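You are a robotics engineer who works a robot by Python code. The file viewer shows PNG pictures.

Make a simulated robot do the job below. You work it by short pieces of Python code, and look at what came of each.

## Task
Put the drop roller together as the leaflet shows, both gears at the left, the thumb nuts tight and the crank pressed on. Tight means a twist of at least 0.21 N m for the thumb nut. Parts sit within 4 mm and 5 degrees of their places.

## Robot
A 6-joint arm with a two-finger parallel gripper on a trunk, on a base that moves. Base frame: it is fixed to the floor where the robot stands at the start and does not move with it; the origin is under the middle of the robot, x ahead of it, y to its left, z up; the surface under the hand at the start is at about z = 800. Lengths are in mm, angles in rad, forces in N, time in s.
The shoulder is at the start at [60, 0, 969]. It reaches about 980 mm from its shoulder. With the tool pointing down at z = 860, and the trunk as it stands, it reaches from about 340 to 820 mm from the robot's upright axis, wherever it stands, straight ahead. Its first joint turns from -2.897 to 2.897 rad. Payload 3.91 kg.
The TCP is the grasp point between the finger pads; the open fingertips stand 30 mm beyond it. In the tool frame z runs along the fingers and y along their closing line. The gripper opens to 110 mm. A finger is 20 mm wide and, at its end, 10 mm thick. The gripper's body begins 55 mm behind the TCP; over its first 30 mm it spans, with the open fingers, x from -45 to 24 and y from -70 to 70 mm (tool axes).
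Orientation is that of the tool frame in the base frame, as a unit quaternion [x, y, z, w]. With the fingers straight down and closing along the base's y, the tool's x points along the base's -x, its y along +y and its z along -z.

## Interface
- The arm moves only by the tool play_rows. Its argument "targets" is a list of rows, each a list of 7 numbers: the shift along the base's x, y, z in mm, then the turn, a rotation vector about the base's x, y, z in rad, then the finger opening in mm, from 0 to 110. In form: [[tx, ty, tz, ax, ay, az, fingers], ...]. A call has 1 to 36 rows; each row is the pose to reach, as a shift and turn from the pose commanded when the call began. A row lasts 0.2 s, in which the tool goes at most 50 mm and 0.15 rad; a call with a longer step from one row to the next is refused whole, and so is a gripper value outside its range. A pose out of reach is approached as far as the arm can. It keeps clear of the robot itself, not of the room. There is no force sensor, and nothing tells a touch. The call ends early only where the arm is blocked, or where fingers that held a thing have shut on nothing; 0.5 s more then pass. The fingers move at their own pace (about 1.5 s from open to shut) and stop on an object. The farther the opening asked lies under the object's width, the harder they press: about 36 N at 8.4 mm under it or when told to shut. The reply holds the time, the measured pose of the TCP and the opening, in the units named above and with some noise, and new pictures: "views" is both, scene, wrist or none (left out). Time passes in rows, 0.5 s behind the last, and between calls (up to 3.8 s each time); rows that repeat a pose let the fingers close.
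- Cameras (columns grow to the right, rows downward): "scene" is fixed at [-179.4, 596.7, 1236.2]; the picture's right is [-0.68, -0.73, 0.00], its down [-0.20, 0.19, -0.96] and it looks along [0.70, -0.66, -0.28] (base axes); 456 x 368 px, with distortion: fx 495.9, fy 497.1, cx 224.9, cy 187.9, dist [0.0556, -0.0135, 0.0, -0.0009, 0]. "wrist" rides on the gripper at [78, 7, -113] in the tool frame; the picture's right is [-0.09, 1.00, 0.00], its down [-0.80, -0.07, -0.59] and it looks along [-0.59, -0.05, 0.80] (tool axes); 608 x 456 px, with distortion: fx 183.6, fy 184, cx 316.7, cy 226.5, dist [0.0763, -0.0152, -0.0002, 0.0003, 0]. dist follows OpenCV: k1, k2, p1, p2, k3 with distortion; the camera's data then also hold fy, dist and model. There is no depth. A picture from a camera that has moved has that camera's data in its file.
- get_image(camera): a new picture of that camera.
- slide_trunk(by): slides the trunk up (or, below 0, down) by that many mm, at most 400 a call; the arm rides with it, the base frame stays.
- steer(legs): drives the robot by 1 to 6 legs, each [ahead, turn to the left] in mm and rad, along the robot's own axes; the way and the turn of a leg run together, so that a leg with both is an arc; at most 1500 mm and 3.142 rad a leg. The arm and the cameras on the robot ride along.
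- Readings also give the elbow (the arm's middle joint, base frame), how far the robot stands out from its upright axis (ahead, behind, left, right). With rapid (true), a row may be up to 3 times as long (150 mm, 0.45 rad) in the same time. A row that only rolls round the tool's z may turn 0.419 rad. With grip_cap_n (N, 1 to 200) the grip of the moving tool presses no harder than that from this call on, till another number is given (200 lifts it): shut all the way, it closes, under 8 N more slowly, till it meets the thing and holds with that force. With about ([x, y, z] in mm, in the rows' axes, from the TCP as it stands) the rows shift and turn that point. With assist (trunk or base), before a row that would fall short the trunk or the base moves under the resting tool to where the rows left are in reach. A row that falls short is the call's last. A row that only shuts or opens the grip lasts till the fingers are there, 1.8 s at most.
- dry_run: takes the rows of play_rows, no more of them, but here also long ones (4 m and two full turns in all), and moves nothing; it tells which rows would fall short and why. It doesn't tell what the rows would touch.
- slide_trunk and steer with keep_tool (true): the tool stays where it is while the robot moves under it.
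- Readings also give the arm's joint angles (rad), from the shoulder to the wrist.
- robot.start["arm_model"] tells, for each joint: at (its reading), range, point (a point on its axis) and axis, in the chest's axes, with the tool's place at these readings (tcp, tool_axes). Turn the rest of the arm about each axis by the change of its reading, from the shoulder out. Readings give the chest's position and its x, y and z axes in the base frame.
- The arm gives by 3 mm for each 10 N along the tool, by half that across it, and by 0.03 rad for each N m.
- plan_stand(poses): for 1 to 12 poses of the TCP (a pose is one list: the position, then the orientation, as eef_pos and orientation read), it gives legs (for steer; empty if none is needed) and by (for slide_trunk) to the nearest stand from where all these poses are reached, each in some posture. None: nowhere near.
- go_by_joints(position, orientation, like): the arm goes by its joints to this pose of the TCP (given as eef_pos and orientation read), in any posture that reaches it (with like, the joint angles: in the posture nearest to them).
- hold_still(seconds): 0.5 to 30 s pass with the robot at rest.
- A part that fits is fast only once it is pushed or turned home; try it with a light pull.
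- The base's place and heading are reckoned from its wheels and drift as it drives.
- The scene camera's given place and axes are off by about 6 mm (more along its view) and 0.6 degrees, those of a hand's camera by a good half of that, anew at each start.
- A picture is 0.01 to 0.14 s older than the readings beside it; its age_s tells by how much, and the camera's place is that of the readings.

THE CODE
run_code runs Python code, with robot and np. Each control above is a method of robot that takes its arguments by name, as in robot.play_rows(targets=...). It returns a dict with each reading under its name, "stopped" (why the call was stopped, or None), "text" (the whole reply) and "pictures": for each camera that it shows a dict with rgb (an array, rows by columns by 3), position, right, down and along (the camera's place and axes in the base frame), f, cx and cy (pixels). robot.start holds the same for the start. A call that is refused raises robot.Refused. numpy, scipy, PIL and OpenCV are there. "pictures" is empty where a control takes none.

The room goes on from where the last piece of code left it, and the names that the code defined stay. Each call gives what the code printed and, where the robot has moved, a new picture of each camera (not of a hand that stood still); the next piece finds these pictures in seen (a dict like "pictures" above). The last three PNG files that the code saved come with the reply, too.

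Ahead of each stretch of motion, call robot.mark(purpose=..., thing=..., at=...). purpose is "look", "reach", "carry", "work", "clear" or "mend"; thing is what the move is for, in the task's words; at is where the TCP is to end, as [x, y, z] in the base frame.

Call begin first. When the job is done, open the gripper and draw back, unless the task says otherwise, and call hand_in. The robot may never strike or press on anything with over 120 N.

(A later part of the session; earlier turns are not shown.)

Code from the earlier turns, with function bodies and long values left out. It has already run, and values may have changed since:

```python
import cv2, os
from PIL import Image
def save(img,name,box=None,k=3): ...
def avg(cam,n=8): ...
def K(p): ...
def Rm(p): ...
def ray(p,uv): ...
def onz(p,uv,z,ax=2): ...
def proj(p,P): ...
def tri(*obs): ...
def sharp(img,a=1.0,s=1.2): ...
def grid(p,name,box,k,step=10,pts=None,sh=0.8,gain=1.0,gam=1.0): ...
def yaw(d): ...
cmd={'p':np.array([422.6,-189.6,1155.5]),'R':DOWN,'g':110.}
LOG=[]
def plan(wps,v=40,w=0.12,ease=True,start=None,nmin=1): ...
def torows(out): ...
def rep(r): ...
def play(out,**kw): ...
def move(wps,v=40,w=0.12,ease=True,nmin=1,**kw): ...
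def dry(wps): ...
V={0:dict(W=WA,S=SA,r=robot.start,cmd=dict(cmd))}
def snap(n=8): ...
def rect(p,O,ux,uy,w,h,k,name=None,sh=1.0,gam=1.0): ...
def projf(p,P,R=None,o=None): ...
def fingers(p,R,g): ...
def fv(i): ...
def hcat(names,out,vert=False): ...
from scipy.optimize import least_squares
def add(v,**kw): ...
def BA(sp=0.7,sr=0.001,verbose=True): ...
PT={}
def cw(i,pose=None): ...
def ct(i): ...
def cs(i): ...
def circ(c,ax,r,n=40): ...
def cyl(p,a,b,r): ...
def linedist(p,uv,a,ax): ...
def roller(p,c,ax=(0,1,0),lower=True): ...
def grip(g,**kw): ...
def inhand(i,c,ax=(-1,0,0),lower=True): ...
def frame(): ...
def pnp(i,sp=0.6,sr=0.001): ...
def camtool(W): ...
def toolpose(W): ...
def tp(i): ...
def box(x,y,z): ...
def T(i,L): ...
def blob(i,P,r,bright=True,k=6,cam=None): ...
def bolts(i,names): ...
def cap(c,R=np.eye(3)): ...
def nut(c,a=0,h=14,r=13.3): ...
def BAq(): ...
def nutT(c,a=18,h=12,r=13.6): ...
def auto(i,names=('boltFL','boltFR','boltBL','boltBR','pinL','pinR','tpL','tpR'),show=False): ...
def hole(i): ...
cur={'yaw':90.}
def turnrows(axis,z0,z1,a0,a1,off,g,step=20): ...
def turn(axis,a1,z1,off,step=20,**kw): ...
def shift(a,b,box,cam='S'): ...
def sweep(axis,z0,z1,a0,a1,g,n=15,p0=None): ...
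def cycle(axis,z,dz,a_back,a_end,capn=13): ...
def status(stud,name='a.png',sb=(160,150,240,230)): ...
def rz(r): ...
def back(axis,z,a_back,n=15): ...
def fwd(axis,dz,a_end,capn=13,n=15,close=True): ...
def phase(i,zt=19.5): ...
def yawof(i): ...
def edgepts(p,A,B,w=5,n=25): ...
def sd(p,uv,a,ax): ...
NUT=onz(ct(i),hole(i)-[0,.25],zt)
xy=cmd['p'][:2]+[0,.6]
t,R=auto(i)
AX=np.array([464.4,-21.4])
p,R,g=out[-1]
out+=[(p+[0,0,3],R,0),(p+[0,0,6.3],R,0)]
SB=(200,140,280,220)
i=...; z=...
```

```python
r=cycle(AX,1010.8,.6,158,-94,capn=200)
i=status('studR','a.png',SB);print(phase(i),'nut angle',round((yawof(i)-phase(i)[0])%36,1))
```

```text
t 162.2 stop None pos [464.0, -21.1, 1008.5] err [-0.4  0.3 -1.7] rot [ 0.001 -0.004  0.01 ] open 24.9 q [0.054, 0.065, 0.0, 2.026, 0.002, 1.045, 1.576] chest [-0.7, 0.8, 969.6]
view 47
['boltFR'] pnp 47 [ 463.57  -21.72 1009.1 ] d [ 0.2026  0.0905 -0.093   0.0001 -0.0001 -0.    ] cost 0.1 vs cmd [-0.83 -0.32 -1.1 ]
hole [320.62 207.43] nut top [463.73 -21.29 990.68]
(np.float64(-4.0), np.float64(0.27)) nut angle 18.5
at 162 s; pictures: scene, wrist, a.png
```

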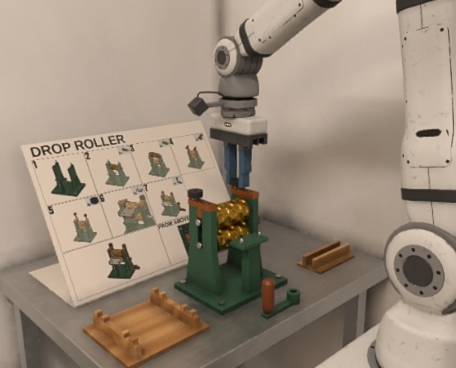

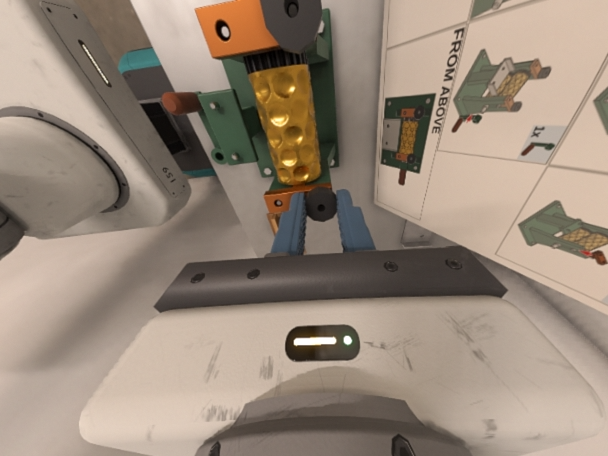

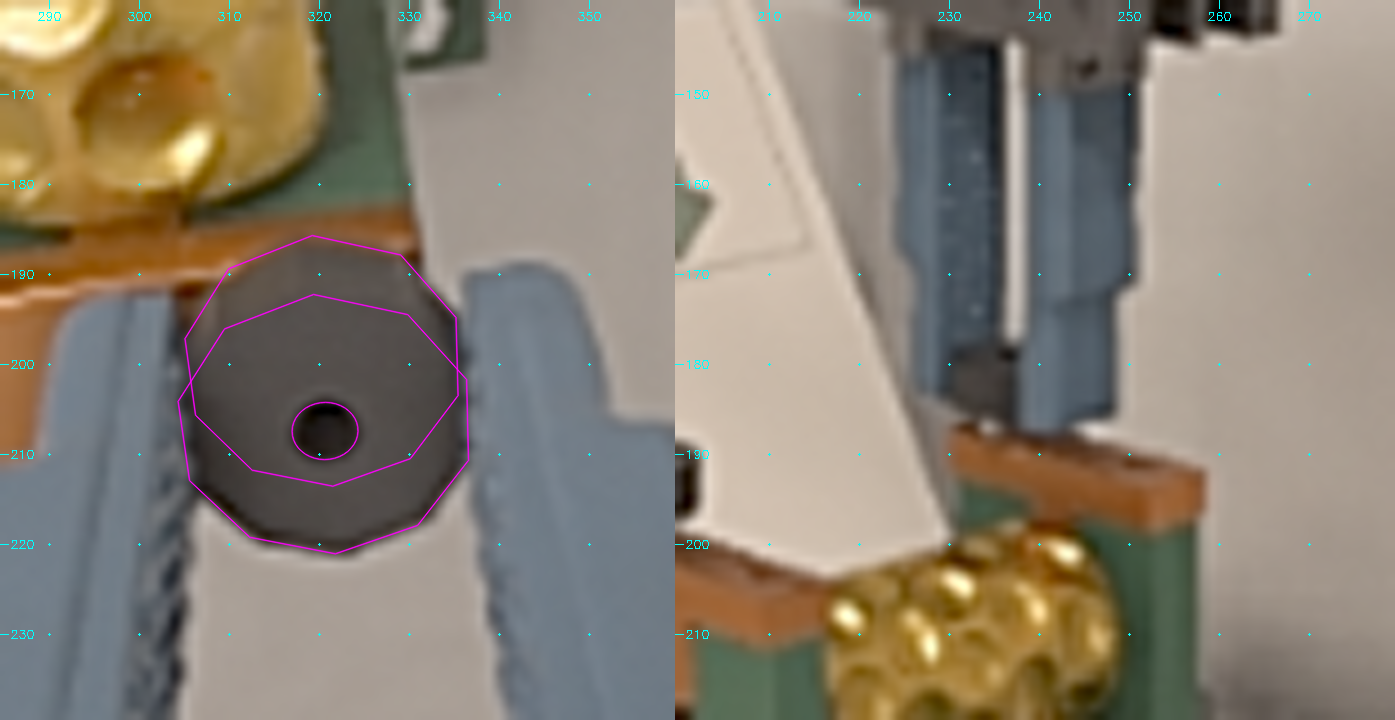

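```python
fwd(AX,0,-112,capn=200,n=3,close=False)
i=status('studR','a.png',SB);print(phase(i),'nut angle',round((yawof(i)-phase(i)[0])%36,1))
# tray geometry
grid(cw(39),'b.png',(370,175,470,255),12,gam=.7)
grid(cw(40),'c.png',(370,175,500,265),10,gam=.7)
```

```text
t 163.1 stop None pos [463.8, -21.3, 1008.5] err [-0.6  0.1 -1.7] rot [-0.001 -0.003  0.019] open 25.0 q [0.054, 0.065, 0.0, 2.026, 0.0, 1.047, 1.881] chest [-0.8, 0.6, 969.5]
view 48
['boltBL', 'boltBR'] pnp 48 [ 463.39  -21.05 1009.05] d [-0.3292  0.3225  0.1341  0.0002  0.0002 -0.0003] cost 1.7 vs cmd [-1.01  0.35 -1.15]
hole [320.52 207.35] nut top [463.37 -21.13 989.63]
(np.float64(-6.7), np.float64(0.32)) nut angle 3.8
at 163 s; pictures: scene, wrist, a.png, b.png, c.png
```

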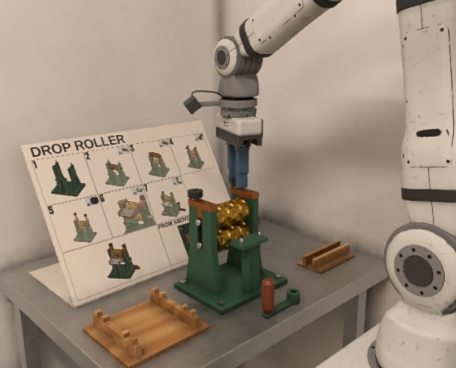

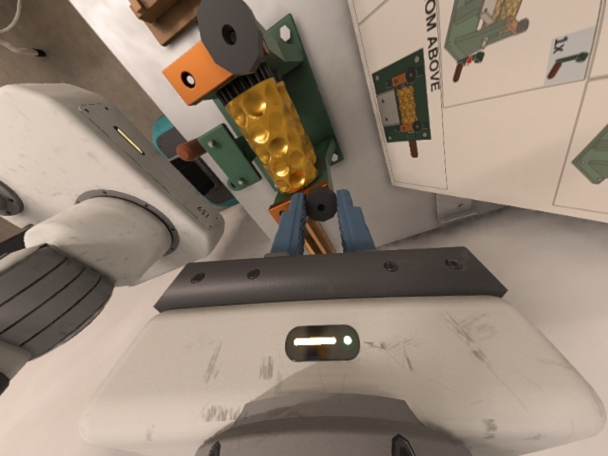

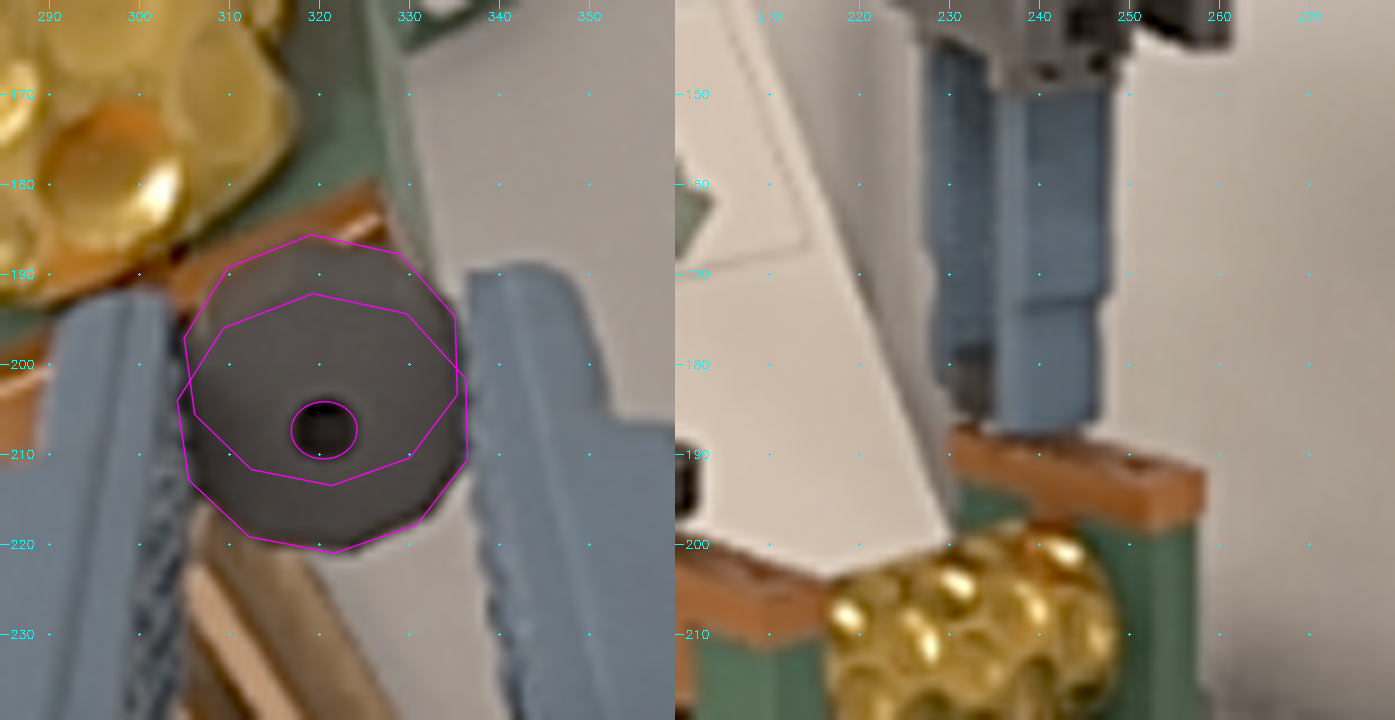

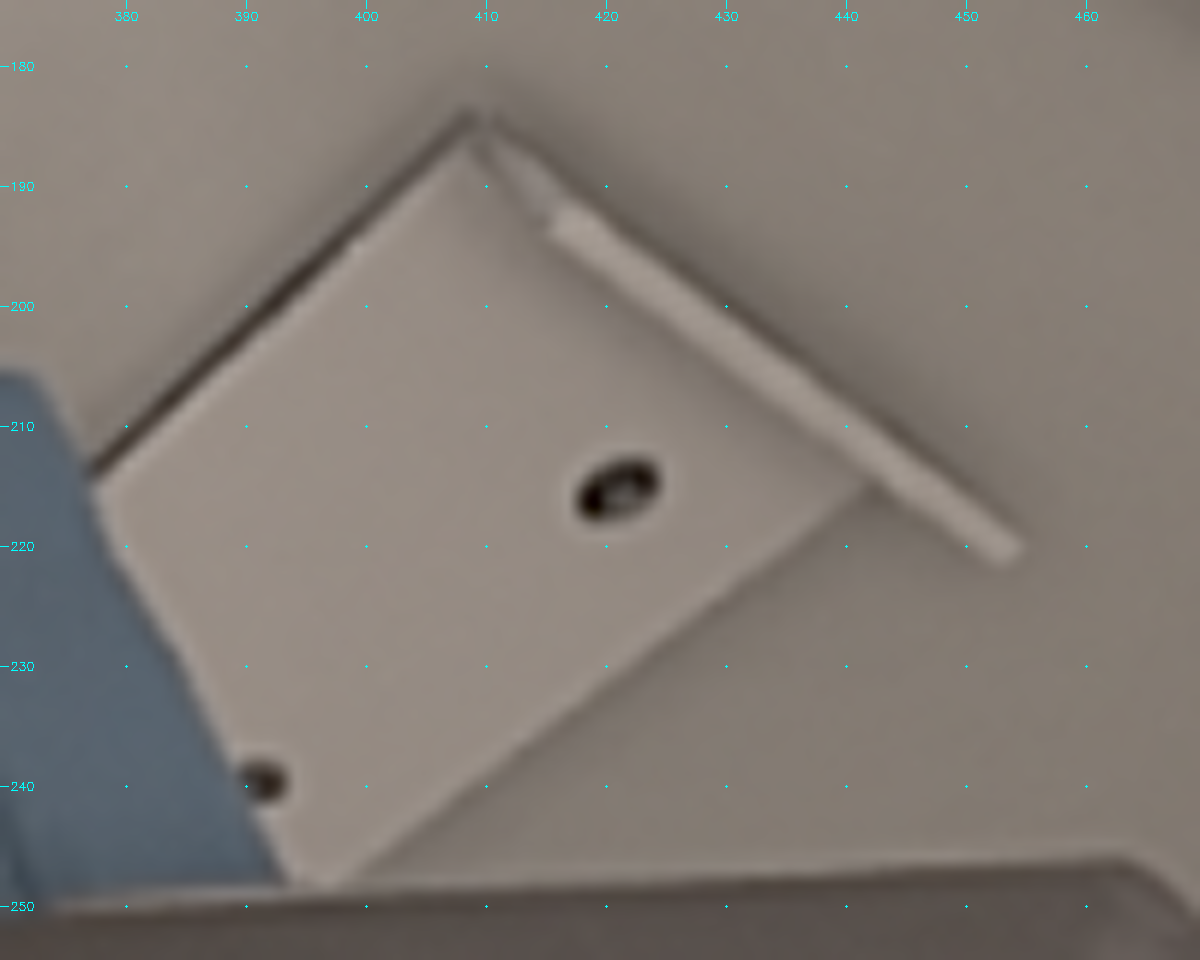

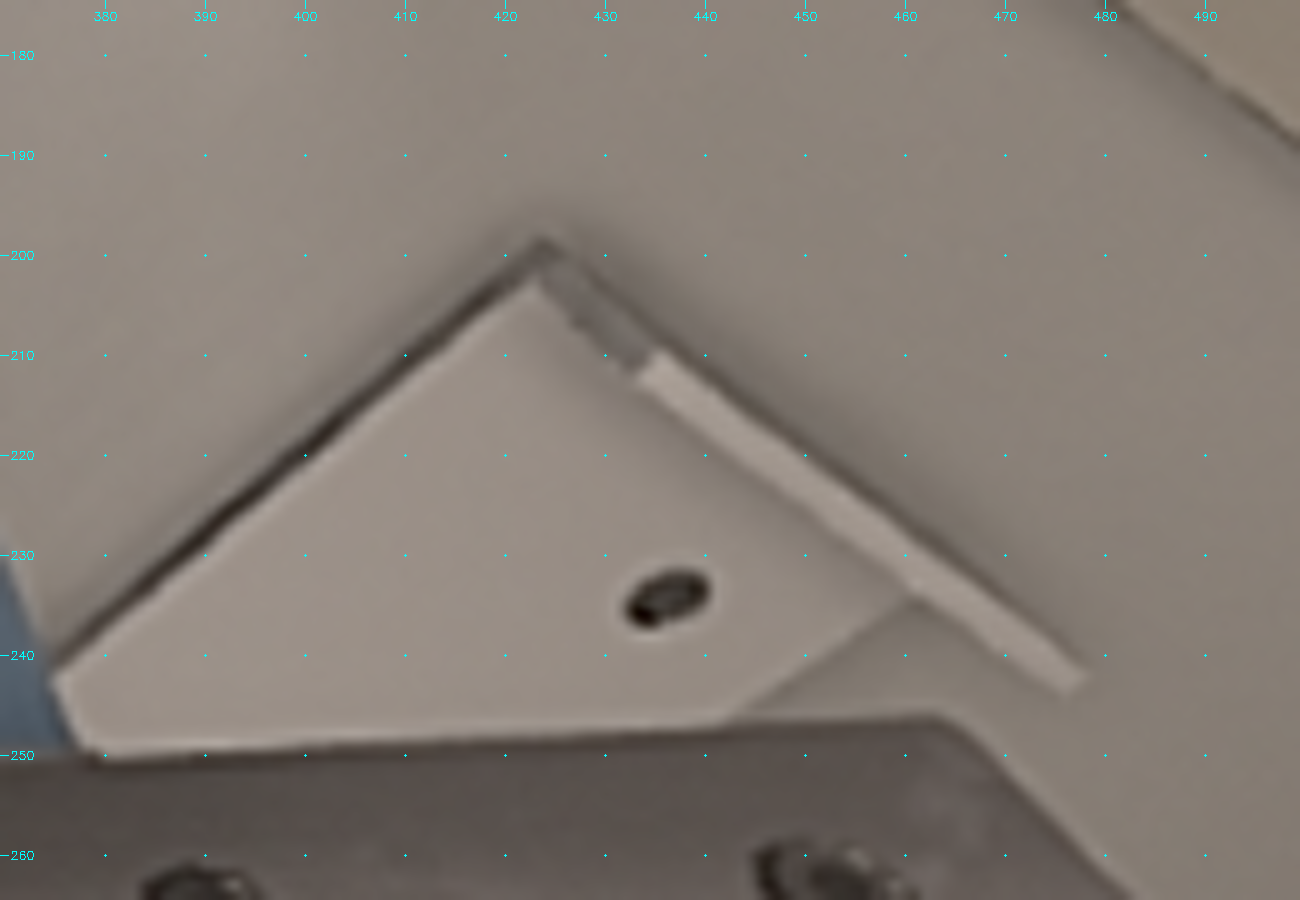

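```python
ims=[]
for j in(43,46,48,38,36,37,35,34):
    c=np.array([*PT['studL'][:2],990.3]);P=blob(j,c,6.5,False)[0]
    im=rect(cw(j),P+[18,18,0],[0,-1,0],[-1,0,0],36,36,10,gam=.6).copy()
    for k in range(10):
        a=np.radians(18+36*k);f=lambda r:(int(16*(180-10*r*np.sin(a))),int(16*(180-10*r*np.cos(a))));cv2.line(im,f(14),f(17),(255,0,255),1,cv2.LINE_AA,4)
    cv2.putText(im,str(j),(5,20),0,.6,(0,255,255),1);ims.append(im)
Image.fromarray(np.vstack([np.hstack(ims[:4]),np.hstack(ims[4:])])).save('a.png')
def wphase(j,stud):
    p=cw(j);c=blob(j,[*PT[stud][:2],990.3],6.5,False)[0];d=c-p['position'];a0=np.arctan2(d[1],d[0]);g=p['rgb'].astype(np.float32);A=a0+np.radians(np.arange(-80,80,2.));rr=np.arange(11,15.5,.05);E=[]
    for a in A:
        uv=projf(p,c+np.outer(rr,[np.cos(a),np.sin(a),0])).astype(np.float32);v=cv2.remap(g,uv[None,:,0],uv[None,:,1],cv2.INTER_CUBIC)[0]
        d=np.linalg.norm(np.stack([np.convolve(np.gradient(v[:,k]),np.ones(15)/15,'same') for k in range(3)]),axis=0);d[:8]=0;d[-8:]=0;w=np.clip(d-.6*d.max(),0,None);E.append((w@rr)/w.sum())
    B=np.stack([A*0+1,np.cos(A),np.sin(A),np.cos(10*A),np.sin(10*A)],1);s=least_squares(lambda x:B@x-E,[13,0,0,0,0],loss='cauchy',f_scale=.15).x
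    return round(float(np.degrees(np.arctan2(s[4],s[3]))/10%36),1),round(float(np.hypot(s[3],s[4])),2)
print([(j,wphase(j,'studL')) for j in(33,34,35,36,37,38,43,44,45,46,48)]);print([(j,wphase(j,'studR')) for j in(46,47,48)])
```

```text
code54:14: RuntimeWarning: invalid value encountered in scalar divide
  d=np.linalg.norm(np.stack([np.convolve(np.gradient(v[:,k]),np.ones(15)/15,'same') for k in range(3)]),axis=0);d[:8]=0;d[-8:]=0;w=np.clip(d-.6*d.max(),0,None);E.append((w@rr)/w.sum())
Traceback (most recent call last):
  File "code54", line 17, in <module>
    print([(j,wphase(j,'studL')) for j in(33,34,35,36,37,38,43,44,45,46,48)]);print([(j,wphase(j,'studR')) for j in(46,47,48)])
              ~~~~~~^^^^^^^^^^^
  File "code54", line 15, in wphase
    B=np.stack([A*0+1,np.cos(A),np.sin(A),np.cos(10*A),np.sin(10*A)],1);s=least_squares(lambda x:B@x-E,[13,0,0,0,0],loss='cauchy',f_scale=.15).x
                                                                          ~~~~~~~~~~~~~^^^^^^^^^^^^^^^^^^^^^^^^^^^^^^^^^^^^^^^^^^^^^^^^^^^^^^^
ValueError: Residuals are not finite in the initial point.
at 163 s; pictures: a.png
```

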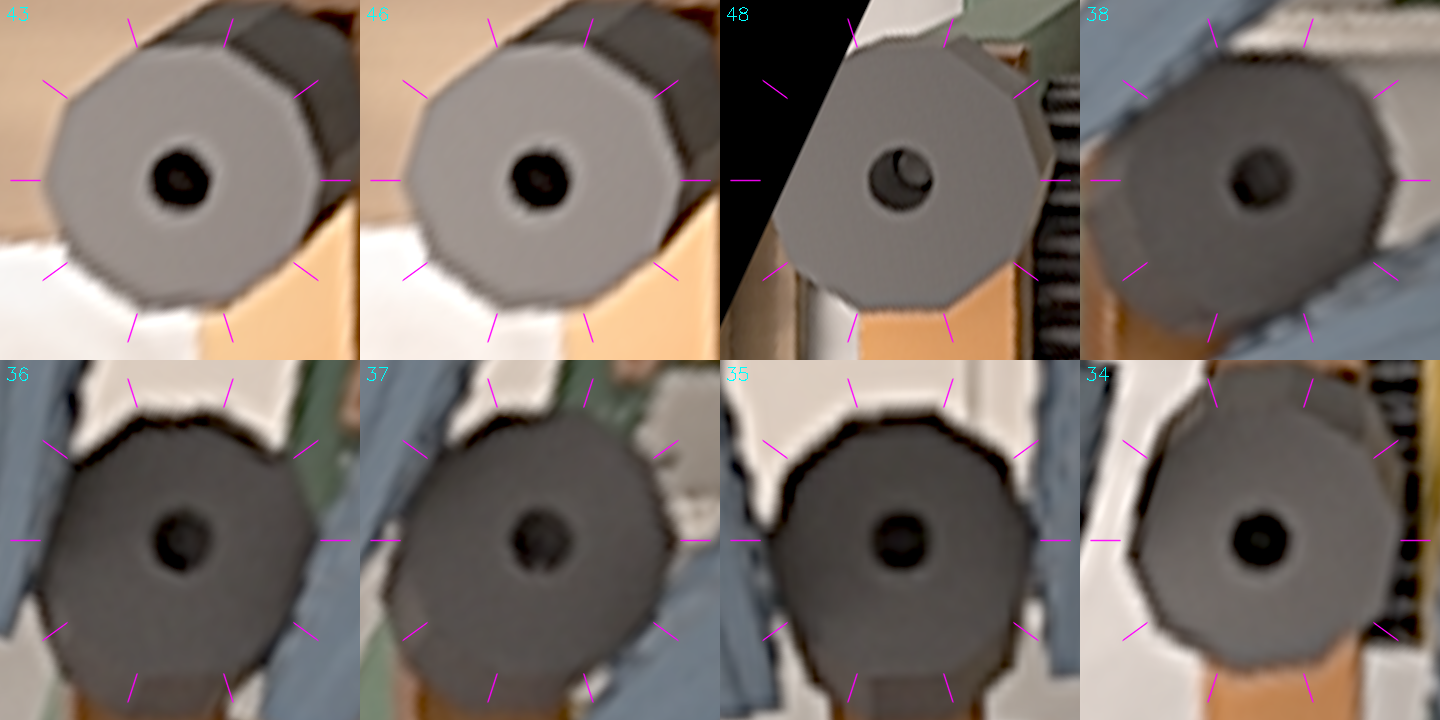

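```python
robot.mark(purpose='clear',thing='second thumb nut',at=[464,-21,1032])
grip(39)
robot.mark(purpose='reach',thing='first thumb nut',at=[464,83,1009.5])
move([([464.4,-21.4,1028],None,39),([464.4,0,1040],yaw(-116),39),([464.4,62,1040],yaw(-123),39),([464.3,82.7,1028],yaw(-125),39),([464.3,82.7,1010.3],yaw(-125),39)],v=[16,25,32,16,9]);cur['yaw']=-125
i=status('studL','a.png');print(phase(i))
```

```text
t 163.6 stop None pos [463.9, -21.3, 1008.3] err [-0.5  0.1 -1.9] rot [ 0.001 -0.002  0.002] open 39.4 q [0.054, 0.066, 0.0, 2.025, 0.0, 1.047, 1.899] chest [-0.8, 0.6, 969.5]
t 165.8 stop None pos [462.7, 81.9, 1009.9] err [-1.6 -0.8 -0.4] rot [0.004 0.002 0.003] open 39.4 q [-0.199, 0.086, 0.0, 2.004, 0.005, 1.054, 2.377] chest [-0.8, 0.6, 969.5]
view 49
['boltFL', 'boltBL'] pnp 49 [ 462.86   82.02 1009.22] d [ 0.5787 -0.1001 -0.1733 -0.0001 -0.0003  0.    ] cost 0.8 vs cmd [-1.44 -0.68 -1.08]
hole [321.42 207.56] nut top [464.08  82.67 992.35]
(np.float64(-0.1), np.float64(0.25))
at 166 s; pictures: scene, wrist, a.png
```

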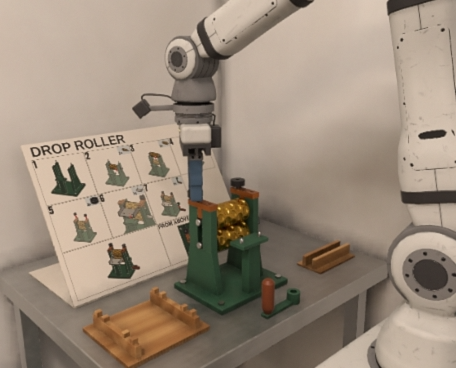

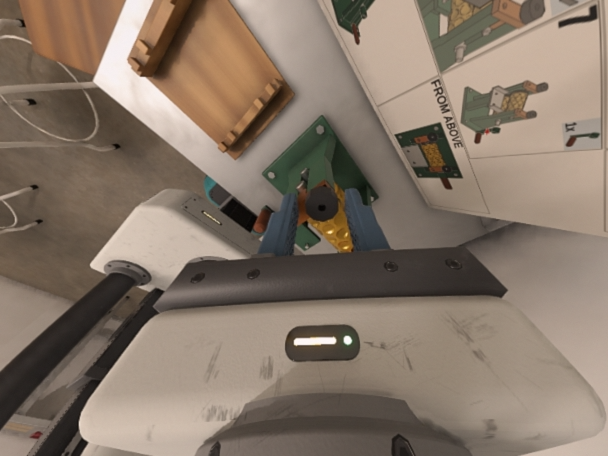

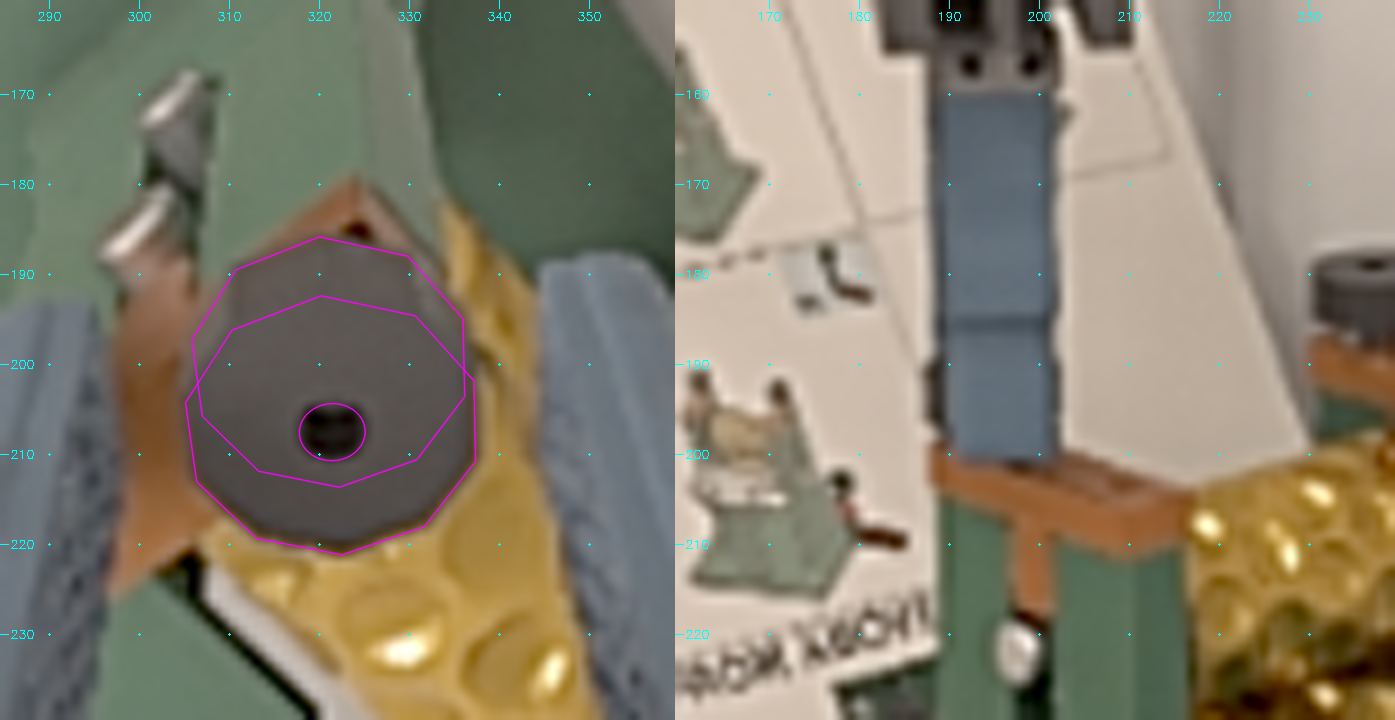

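```python
robot.mark(purpose='work',thing='first thumb nut',at=[464,83,1009.5])
fwd([464.3,82.7],0,-141,capn=200,n=3)
i=status('studL','a.png');print(phase(i),'nut angle',round((yawof(i)-phase(i)[0])%36,1))
add(39,trL=(421,215.2),wLf=(417,192.5),wLb=(453.7,220.8),trR=(391,239.5,.6));add(40,trL=(436.2,234.2),wLf=(434.5,210.8),wLb=(477.5,243),nut2=(320.9,207.2,.8))
add(23,wLf=(583,86),wRf=(512.5,191.8),wRb=(582.5,189))
BAq()
for k in('trL','trR','wLf','wLb','tpL','tpR','shFL','shFR','hub','handle'): print(k,PT[k].round(1))
print([onz(cw(23),u,PT['wLf'][2]).round(1) for u in((512.5,191.8),(582.5,189))])
dry([([520,-60,1060],yaw(-160),90),([640,-212,1010],yaw(-180),94),([650,-212,833],yaw(-180),94),([640,-212,1000],yaw(-180),94),([500,-120,1060],yaw(-90),94),([385,30,1050],yaw(0),94),([385,30,940],yaw(0),94)]);
```

```text
t 167.4 stop None pos [463.0, 81.8, 1010.4] err [-1.3 -0.9  0.1] rot [ 0.     0.    -0.004] open 25.6 q [-0.201, 0.084, 0.0, 2.004, 0.0, 1.054, 2.663] chest [-0.9, 0.6, 969.6]
view 50
['boltFL', 'boltBL'] pnp 50 [ 463.28   82.35 1009.43] d [ 0.6355 -0.1255 -0.1734 -0.0001 -0.0004  0.    ] cost 0.9 vs cmd [-1.02 -0.35 -0.87]
hole [320.7  207.05] nut top [463.93  82.68 990.9 ]
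(np.float64(-15.7), np.float64(0.26)) nut angle 18.6
cost 118.54842090325882 925 435
x [-2.3092 -3.7542  2.9741  0.0004 -0.001   0.0025 -9.6311 13.6285  5.7083  0.0073  0.0067 -0.0062  1.158  -0.472  -0.3109] 
sd [0.2077 0.1713 0.9942 0.0008 0.0007 0.0008 1.898  1.2292 2.0924 0.0021 0.0019 0.0013 0.1816 0.1714 0.9589]
8 rms 0.96 [('pinR', [-1.8, -2.7])]
trL [ 661.2 -190.   804.4]
trR [ 660.7 -234.5  803. ]
wLf [ 626.1 -171.6  817.2]
wLb [ 677.8 -174.6  822.2]
tpL [376.8  53.1 916. ]
tpR [376.8   8.9 916.7]
shFL [363.8  62.1 907.9]
shFR [363.6   0.1 907.7]
hub [310.4  -9.4 819.9]
handle [308.3  59.1 865.9]
[array([ 621.7, -249.2,  817.2]), array([ 679.3, -252.2,  817.2])]
every row is in reach
at 167 s; pictures: scene, wrist, a.png
```

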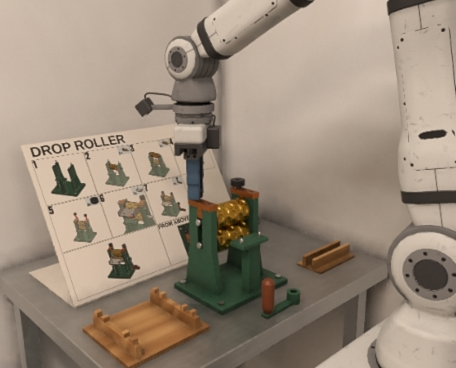

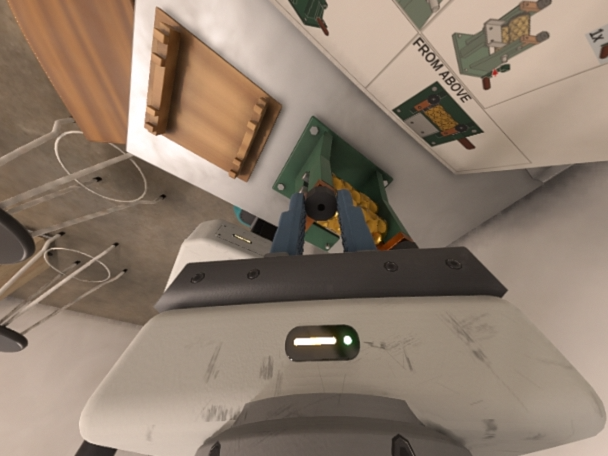

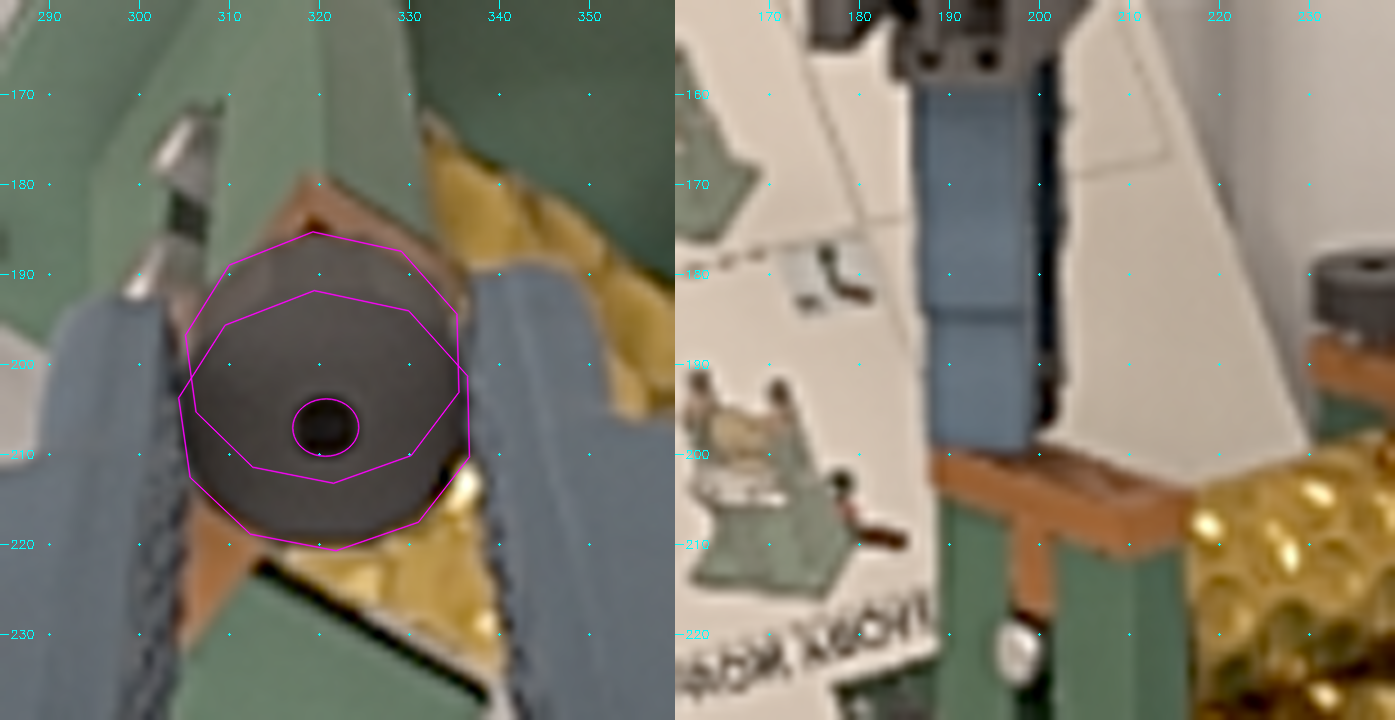

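```python
fwd([464.3,82.7],0,-153,capn=200,n=3,close=False)
i=status('studL','a.png');print(phase(i),'nut angle',round((yawof(i)-phase(i)[0])%36,1))
print(LOG[-2][1]['text']);print(LOG[-1][1]['text'])
```

```text
t 168.2 stop None pos [463.1, 82.0, 1010.3] err [-1.2 -0.7  0. ] rot [0.    0.    0.015] open 25.0 q [-0.202, 0.084, 0.0, 2.004, 0.0, 1.054, 2.857] chest [-0.8, 0.6, 969.6]
view 51
['boltFL', 'boltBL'] pnp 51 [ 462.94   82.44 1009.1 ] d [ 0.2691 -0.1709 -0.0772 -0.0001 -0.0002  0.    ] cost 0.3 vs cmd [-1.36 -0.26 -1.2 ]
hole [320.87 207.24] nut top [463.89  82.51 991.19]
(np.float64(12.1), np.float64(0.25)) nut angle 15.7
t: 167.4
eef_pos: [463.0, 81.8, 1010.4]
orientation: [0.943, 0.332, 0.0, 0.0]
opening: 25.6
joint angles: [-0.201, 0.084, 0.0, 2.004, 0.0, 1.054, 2.663]
elbow: [127.7, 14.1, 1365.2]
joints allow a turn about the tool's z of: [0.349, -5.585]
trunk travel left (down, up): [-394.0, 216.0]
robot x, y, heading: [2.3, -1.6, -0.0]
stands out: [554.0, 260.0, 263.0, 263.0]
chest position: [-0.9, 0.6, 969.6]
chest axes: [[1.0, 0.0, 0.0], [0.0, 1.0, 0.0], [0.0, 0.0, 1.0]]
t: 168.2
eef_pos: [463.1, 82.0, 1010.3]
orientation: [0.971, 0.241, 0.0, 0.0]
opening: 25.0
joint angles: [-0.202, 0.084, 0.0, 2.004, 0.0, 1.054, 2.857]
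elbow: [127.7, 14.1, 1365.2]
joints allow a turn about the tool's z of: [0.0, -5.76]
trunk travel left (down, up): [-394.0, 216.0]
robot x, y, heading: [2.3, -1.6, -0.0]
stands out: [562.0, 260.0, 263.0, 263.0]
chest position: [-0.8, 0.6, 969.6]
chest axes: [[1.0, 0.0, 0.0], [0.0, 1.0, 0.0], [0.0, 0.0, 1.0]]
at 168 s; pictures: scene, wrist, a.png
```

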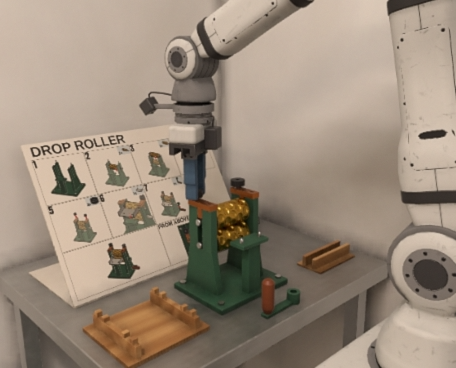

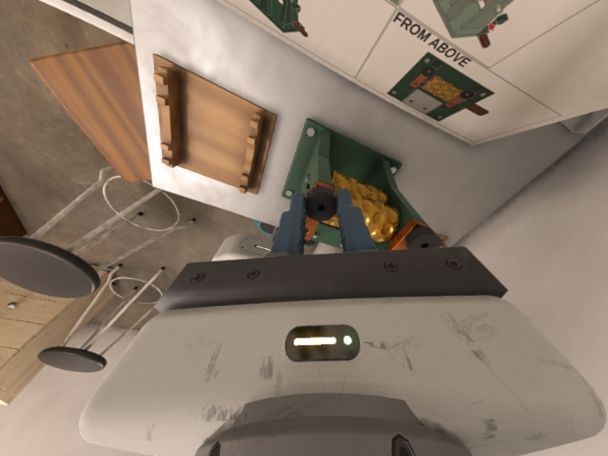

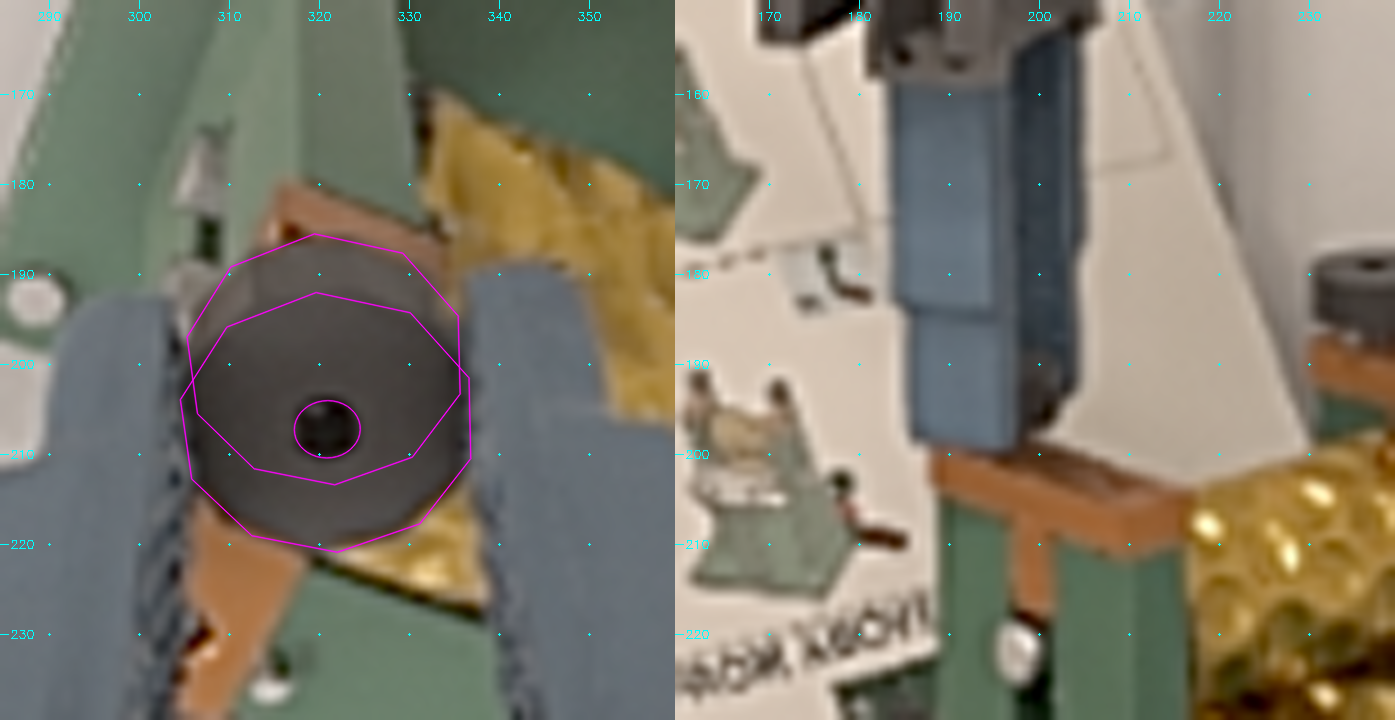

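```python
robot.mark(purpose='clear',thing='first thumb nut',at=[466,70,1045])
grip(40)
move([([464.3,82.7,1032],None,40),([467,70,1047],yaw(-152),48)],v=[20,30],ease=False)
robot.mark(purpose='reach',thing='tray',at=[655,-212,833])
move([([510,-85,1055],yaw(-168),75),([600,-198,1035],yaw(-180),92),([650,-211,975],None,92),([655.5,-212,885],None,92)],v=[42,42,35,26])
W,S=snap();i=max(V)
def tray(c,R=np.eye(3)):
    L=box((-37.5,15.5),(-40,40),(-3,0))[:2]+box((-37.5,15.5),(37,40),(0,15))+box((-37.5,15.5),(-40,-37),(0,15))+[circ([0,s*22,0],[0,0,1],3.8) for s in(1,-1)]
    return [np.array(c)+l@R.T for l in L]
grid(cw(i),'a.png',(230,110,410,240),8,pts=tray([661,-212.2,803]),gam=.7)
for k in('trL','trR'): print(blob(i,[*PT[k][:2],803],7,False))
print(tp(i)[0])
```

```text
t 168.7 stop None pos [463.2, 82.1, 1010.1] err [-1.1 -0.6 -0.2] rot [ 0.    -0.002 -0.003] open 40.0 q [-0.202, 0.086, 0.0, 2.004, 0.0, 1.052, 2.873] chest [-0.8, 0.6, 969.5]
t 169.7 stop None pos [464.3, 69.8, 1044.5] err [-2.7 -0.2 -2.5] rot [ 0.     0.    -0.006] open 48.0 q [-0.169, 0.051, 0.0, 1.939, 0.0, 1.15, 2.826] chest [-0.8, 0.5, 969.5]
t 173.3 stop None pos [655.0, -213.1, 883.9] err [-0.5 -1.1 -1.1] rot [ 0.     0.    -0.002] open 90.3 q [0.344, 0.723, 0.0, 1.379, 0.0, 1.038, 2.8] chest [-0.7, 0.6, 969.6]
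view 52
(array([ 662.89289447, -190.28147699,  803.        ]), array([297.63517042, 171.77191694]), np.float64(3.4829791041744103))
(array([ 660.16689932, -234.12958366,  803.        ]), array([339.44964289, 170.71183126]), np.float64(3.5233628199729634))
[ 654.25206468 -212.79899573  883.82037976]
at 173 s; pictures: scene, wrist, a.png
```

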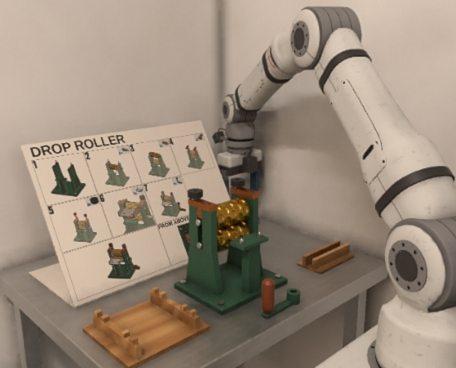

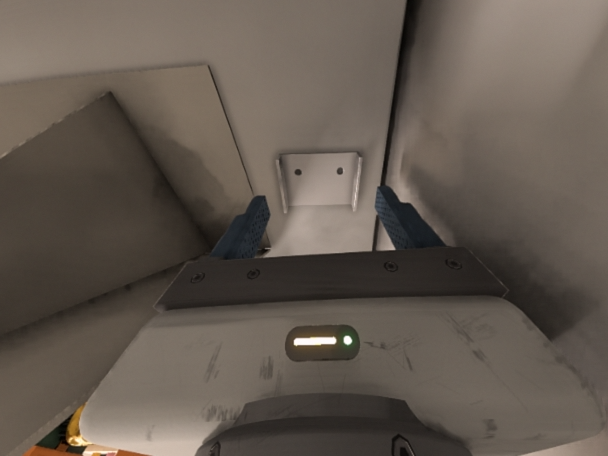

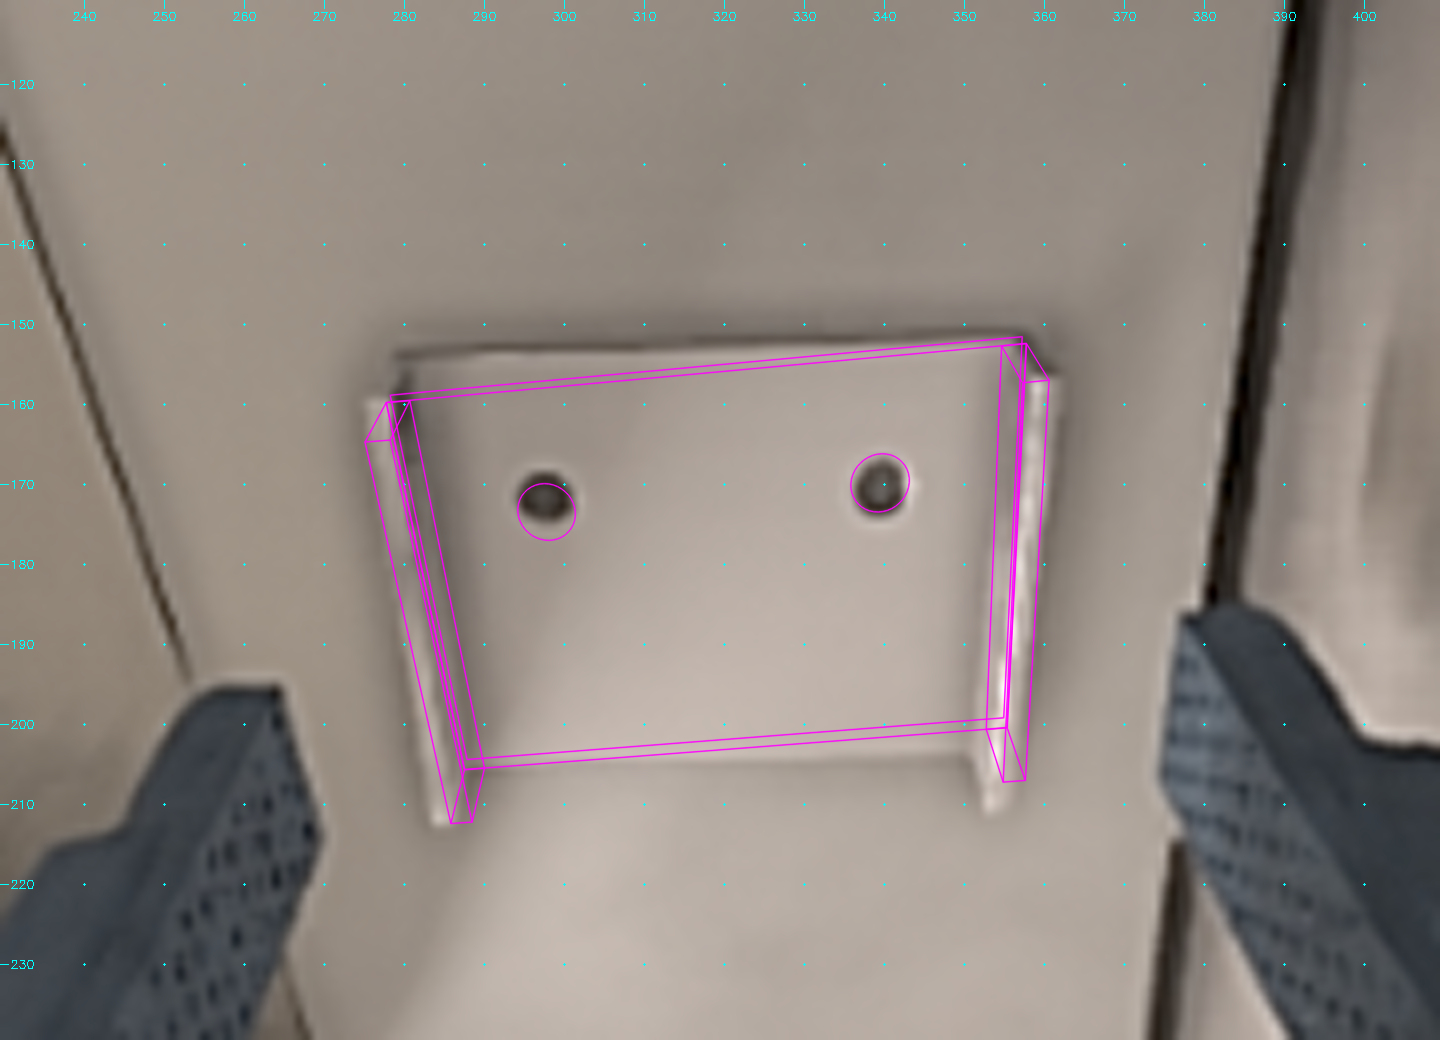

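```python
def tray(c,R=np.eye(3)):
    L=box((-40,18),(-40,40),(-3,0))[:2]+box((-40,18),(37,40),(0,15))+box((-40,18),(-40,-37),(0,15))+[circ([0,s*22,0],[0,0,1],3.7) for s in(1,-1)]
    return [np.array(c)+l@R.T for l in L]
move([([655.3,-211.4,858],yaw(-183.4),None),([655.3,-211.4,833.8],None,None)],v=[16,10])
grip(60)
W,S=snap();ig=max(V)
t,R=tp(ig);zt=t[2]-802.6;print(t,zt)
H=[blob(ig,[7,s*22,zt],7,False,cam=ct(ig)) for s in(1,-1)];print(H)
grid(ct(ig),'a.png',(230,130,410,260),8,pts=tray((H[0][0]+H[1][0])/2,np.diag([1,-1,-1.])),gam=.7)
```

```text
t 174.7 stop None pos [656.6, -212.2, 833.2] err [ 1.3 -0.8 -0.6] rot [-0.002  0.     0.005] open 90.3 q [0.342, 0.787, 0.0, 1.412, 0.0, 0.942, 2.855] chest [-0.6, 0.6, 969.6]
t 175.4 stop None pos [656.8, -212.1, 832.8] err [ 1.5 -0.7 -1. ] rot [ 0.     0.    -0.003] open 79.6 q [0.34, 0.787, 0.0, 1.41, 0.0, 0.942, 2.862] chest [-0.7, 0.6, 969.6]
view 53
[ 655.75284228 -211.60161761  832.39599961] 29.79599960988537
[(array([ 5.97968861, 22.02980079, 29.79599961]), array([346.23425788, 192.54762099]), np.float64(3.5533494272245494)), (array([  5.87443576, -22.02595951,  29.79599961]), array([293.6875896 , 196.76685026]), np.float64(3.602772516170339))]
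at 175 s; pictures: scene, wrist, a.png
```

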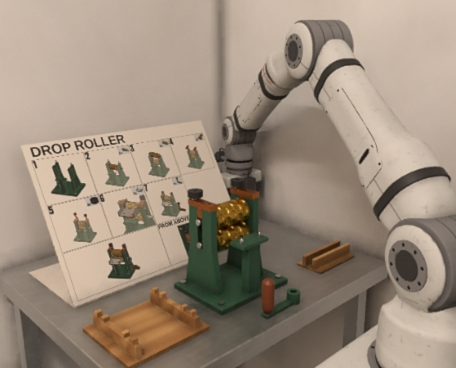

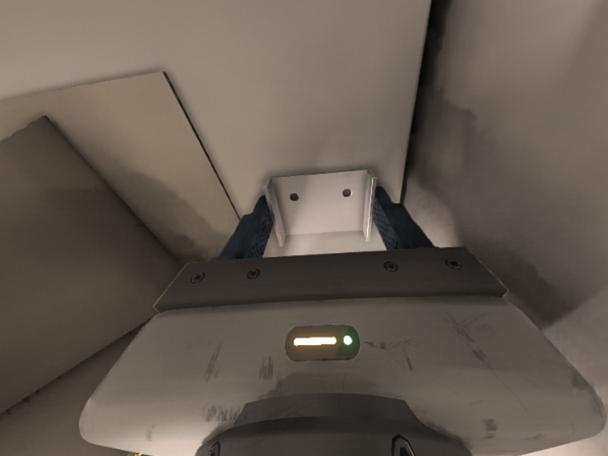

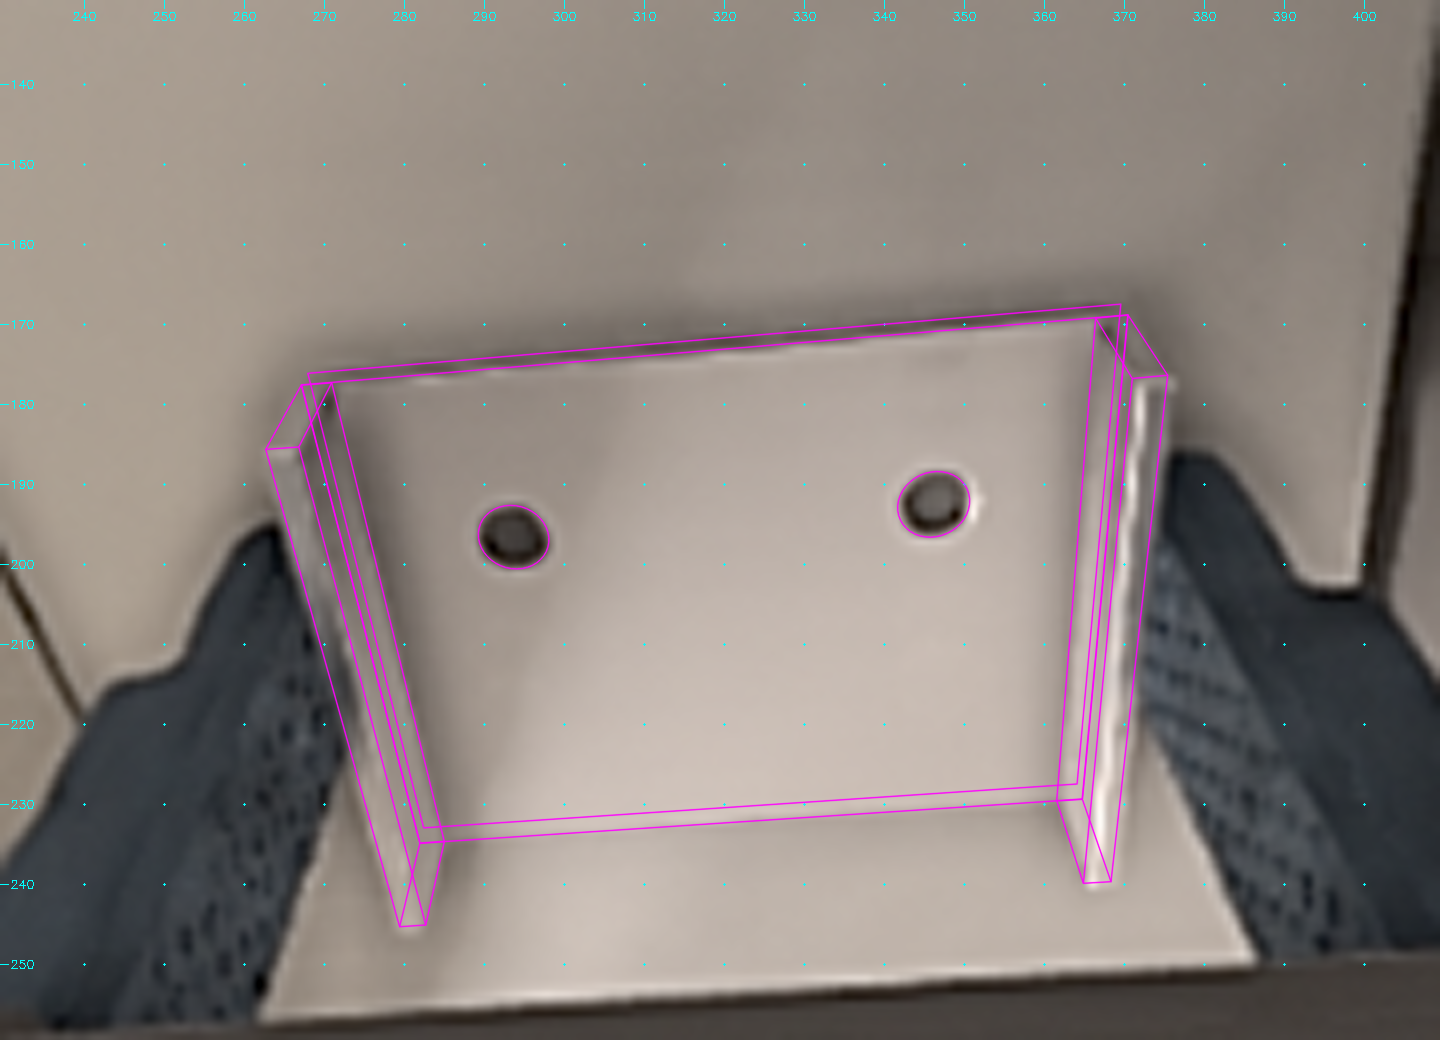

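```python
TH=(H[0][0]+H[1][0])/2
wps=[([655,-210,885],None,None),([605,-198,1010],yaw(-176),None),([505,-140,1052],yaw(-135),None),([410,-65,1052],yaw(-65),None),([366,18,1040],yaw(-6),None),([372,31,992],yaw(0),None),([383,31,956],yaw(0),None)]
out=plan(wps,v=[28,45,45,45,45,28,16],w=.145);print(len(out));print(robot.dry_run(targets=torows(out[:36]))['text'])
robot.mark(purpose='carry',thing='tray',at=[382.7,31,941])
if len(out)<=36: play(out)
else:
    move(wps[:5],v=[28,45,45,45,45],w=.145);move(wps[5:],v=[28,16])
W,S=snap();i=max(V)
t,R=auto(i,('boltFL','boltFR','pinL','pinR'),True)
H=[blob(i,[6,s*22,zt],7,False,cam=ct(i)) for s in(1,-1)];print(H);print(t+R@(TH+[0,22,3]),t+R@(TH+[0,-22,3]))
grid(cw(i),'a.png',(200,100,440,260),6,pts=T(i,tray(TH,np.diag([1,-1,-1.])))+[PT[k][None] for k in('pinL','pinR','tpL','tpR','boltFL','boltFR','hub','handle')],gam=.7)
grid(cs(i),'b.png',(205,180,295,260),12,gam=.7,pts=T(i,tray(TH,np.diag([1,-1,-1.]))))
```

```text
35
would fall short: row 31 (row 31: joint 6 at its end (1 is at the shoulder); short by 15.0 mm and 3.368 rad; another posture of the arm reaches the last pose; with assist the robot looks for a place from which the rows are in reach)
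t 182.7 stop None pos [382.3, 32.2, 954.9] err [-0.7  1.2 -1.1] rot [-0.004  0.004 -0.006] open 79.6 q [-0.099, -0.051, 0.0, 2.323, -0.003, 0.871, 0.106] chest [-0.8, 0.6, 969.5]
view 54
boltFL [-0.22 -0.67  0.  ] 5.6 True
boltFR [-0.45 -0.29  0.  ] 5.6 True
['boltFL', 'boltFR'] pnp 54 [382.5   31.83 955.08] d [ 0.1989  0.41    0.221   0.0001 -0.0001  0.0001] cost 0.6 vs cmd [-0.5   0.83 -0.92]
[(array([ 6.27717039, 22.27178871, 29.79599961]), array([346.53415464, 192.19432637]), np.float64(3.2627744795788787)), (array([  6.15725232, -21.7220659 ,  29.79599961]), array([293.99110422, 196.43717847]), np.float64(3.181826954581459))]
[376.55355443  53.73778591 922.22105796] [376.32446738   9.73869878 922.38794395]
at 183 s; pictures: scene, wrist, a.png, b.png
```

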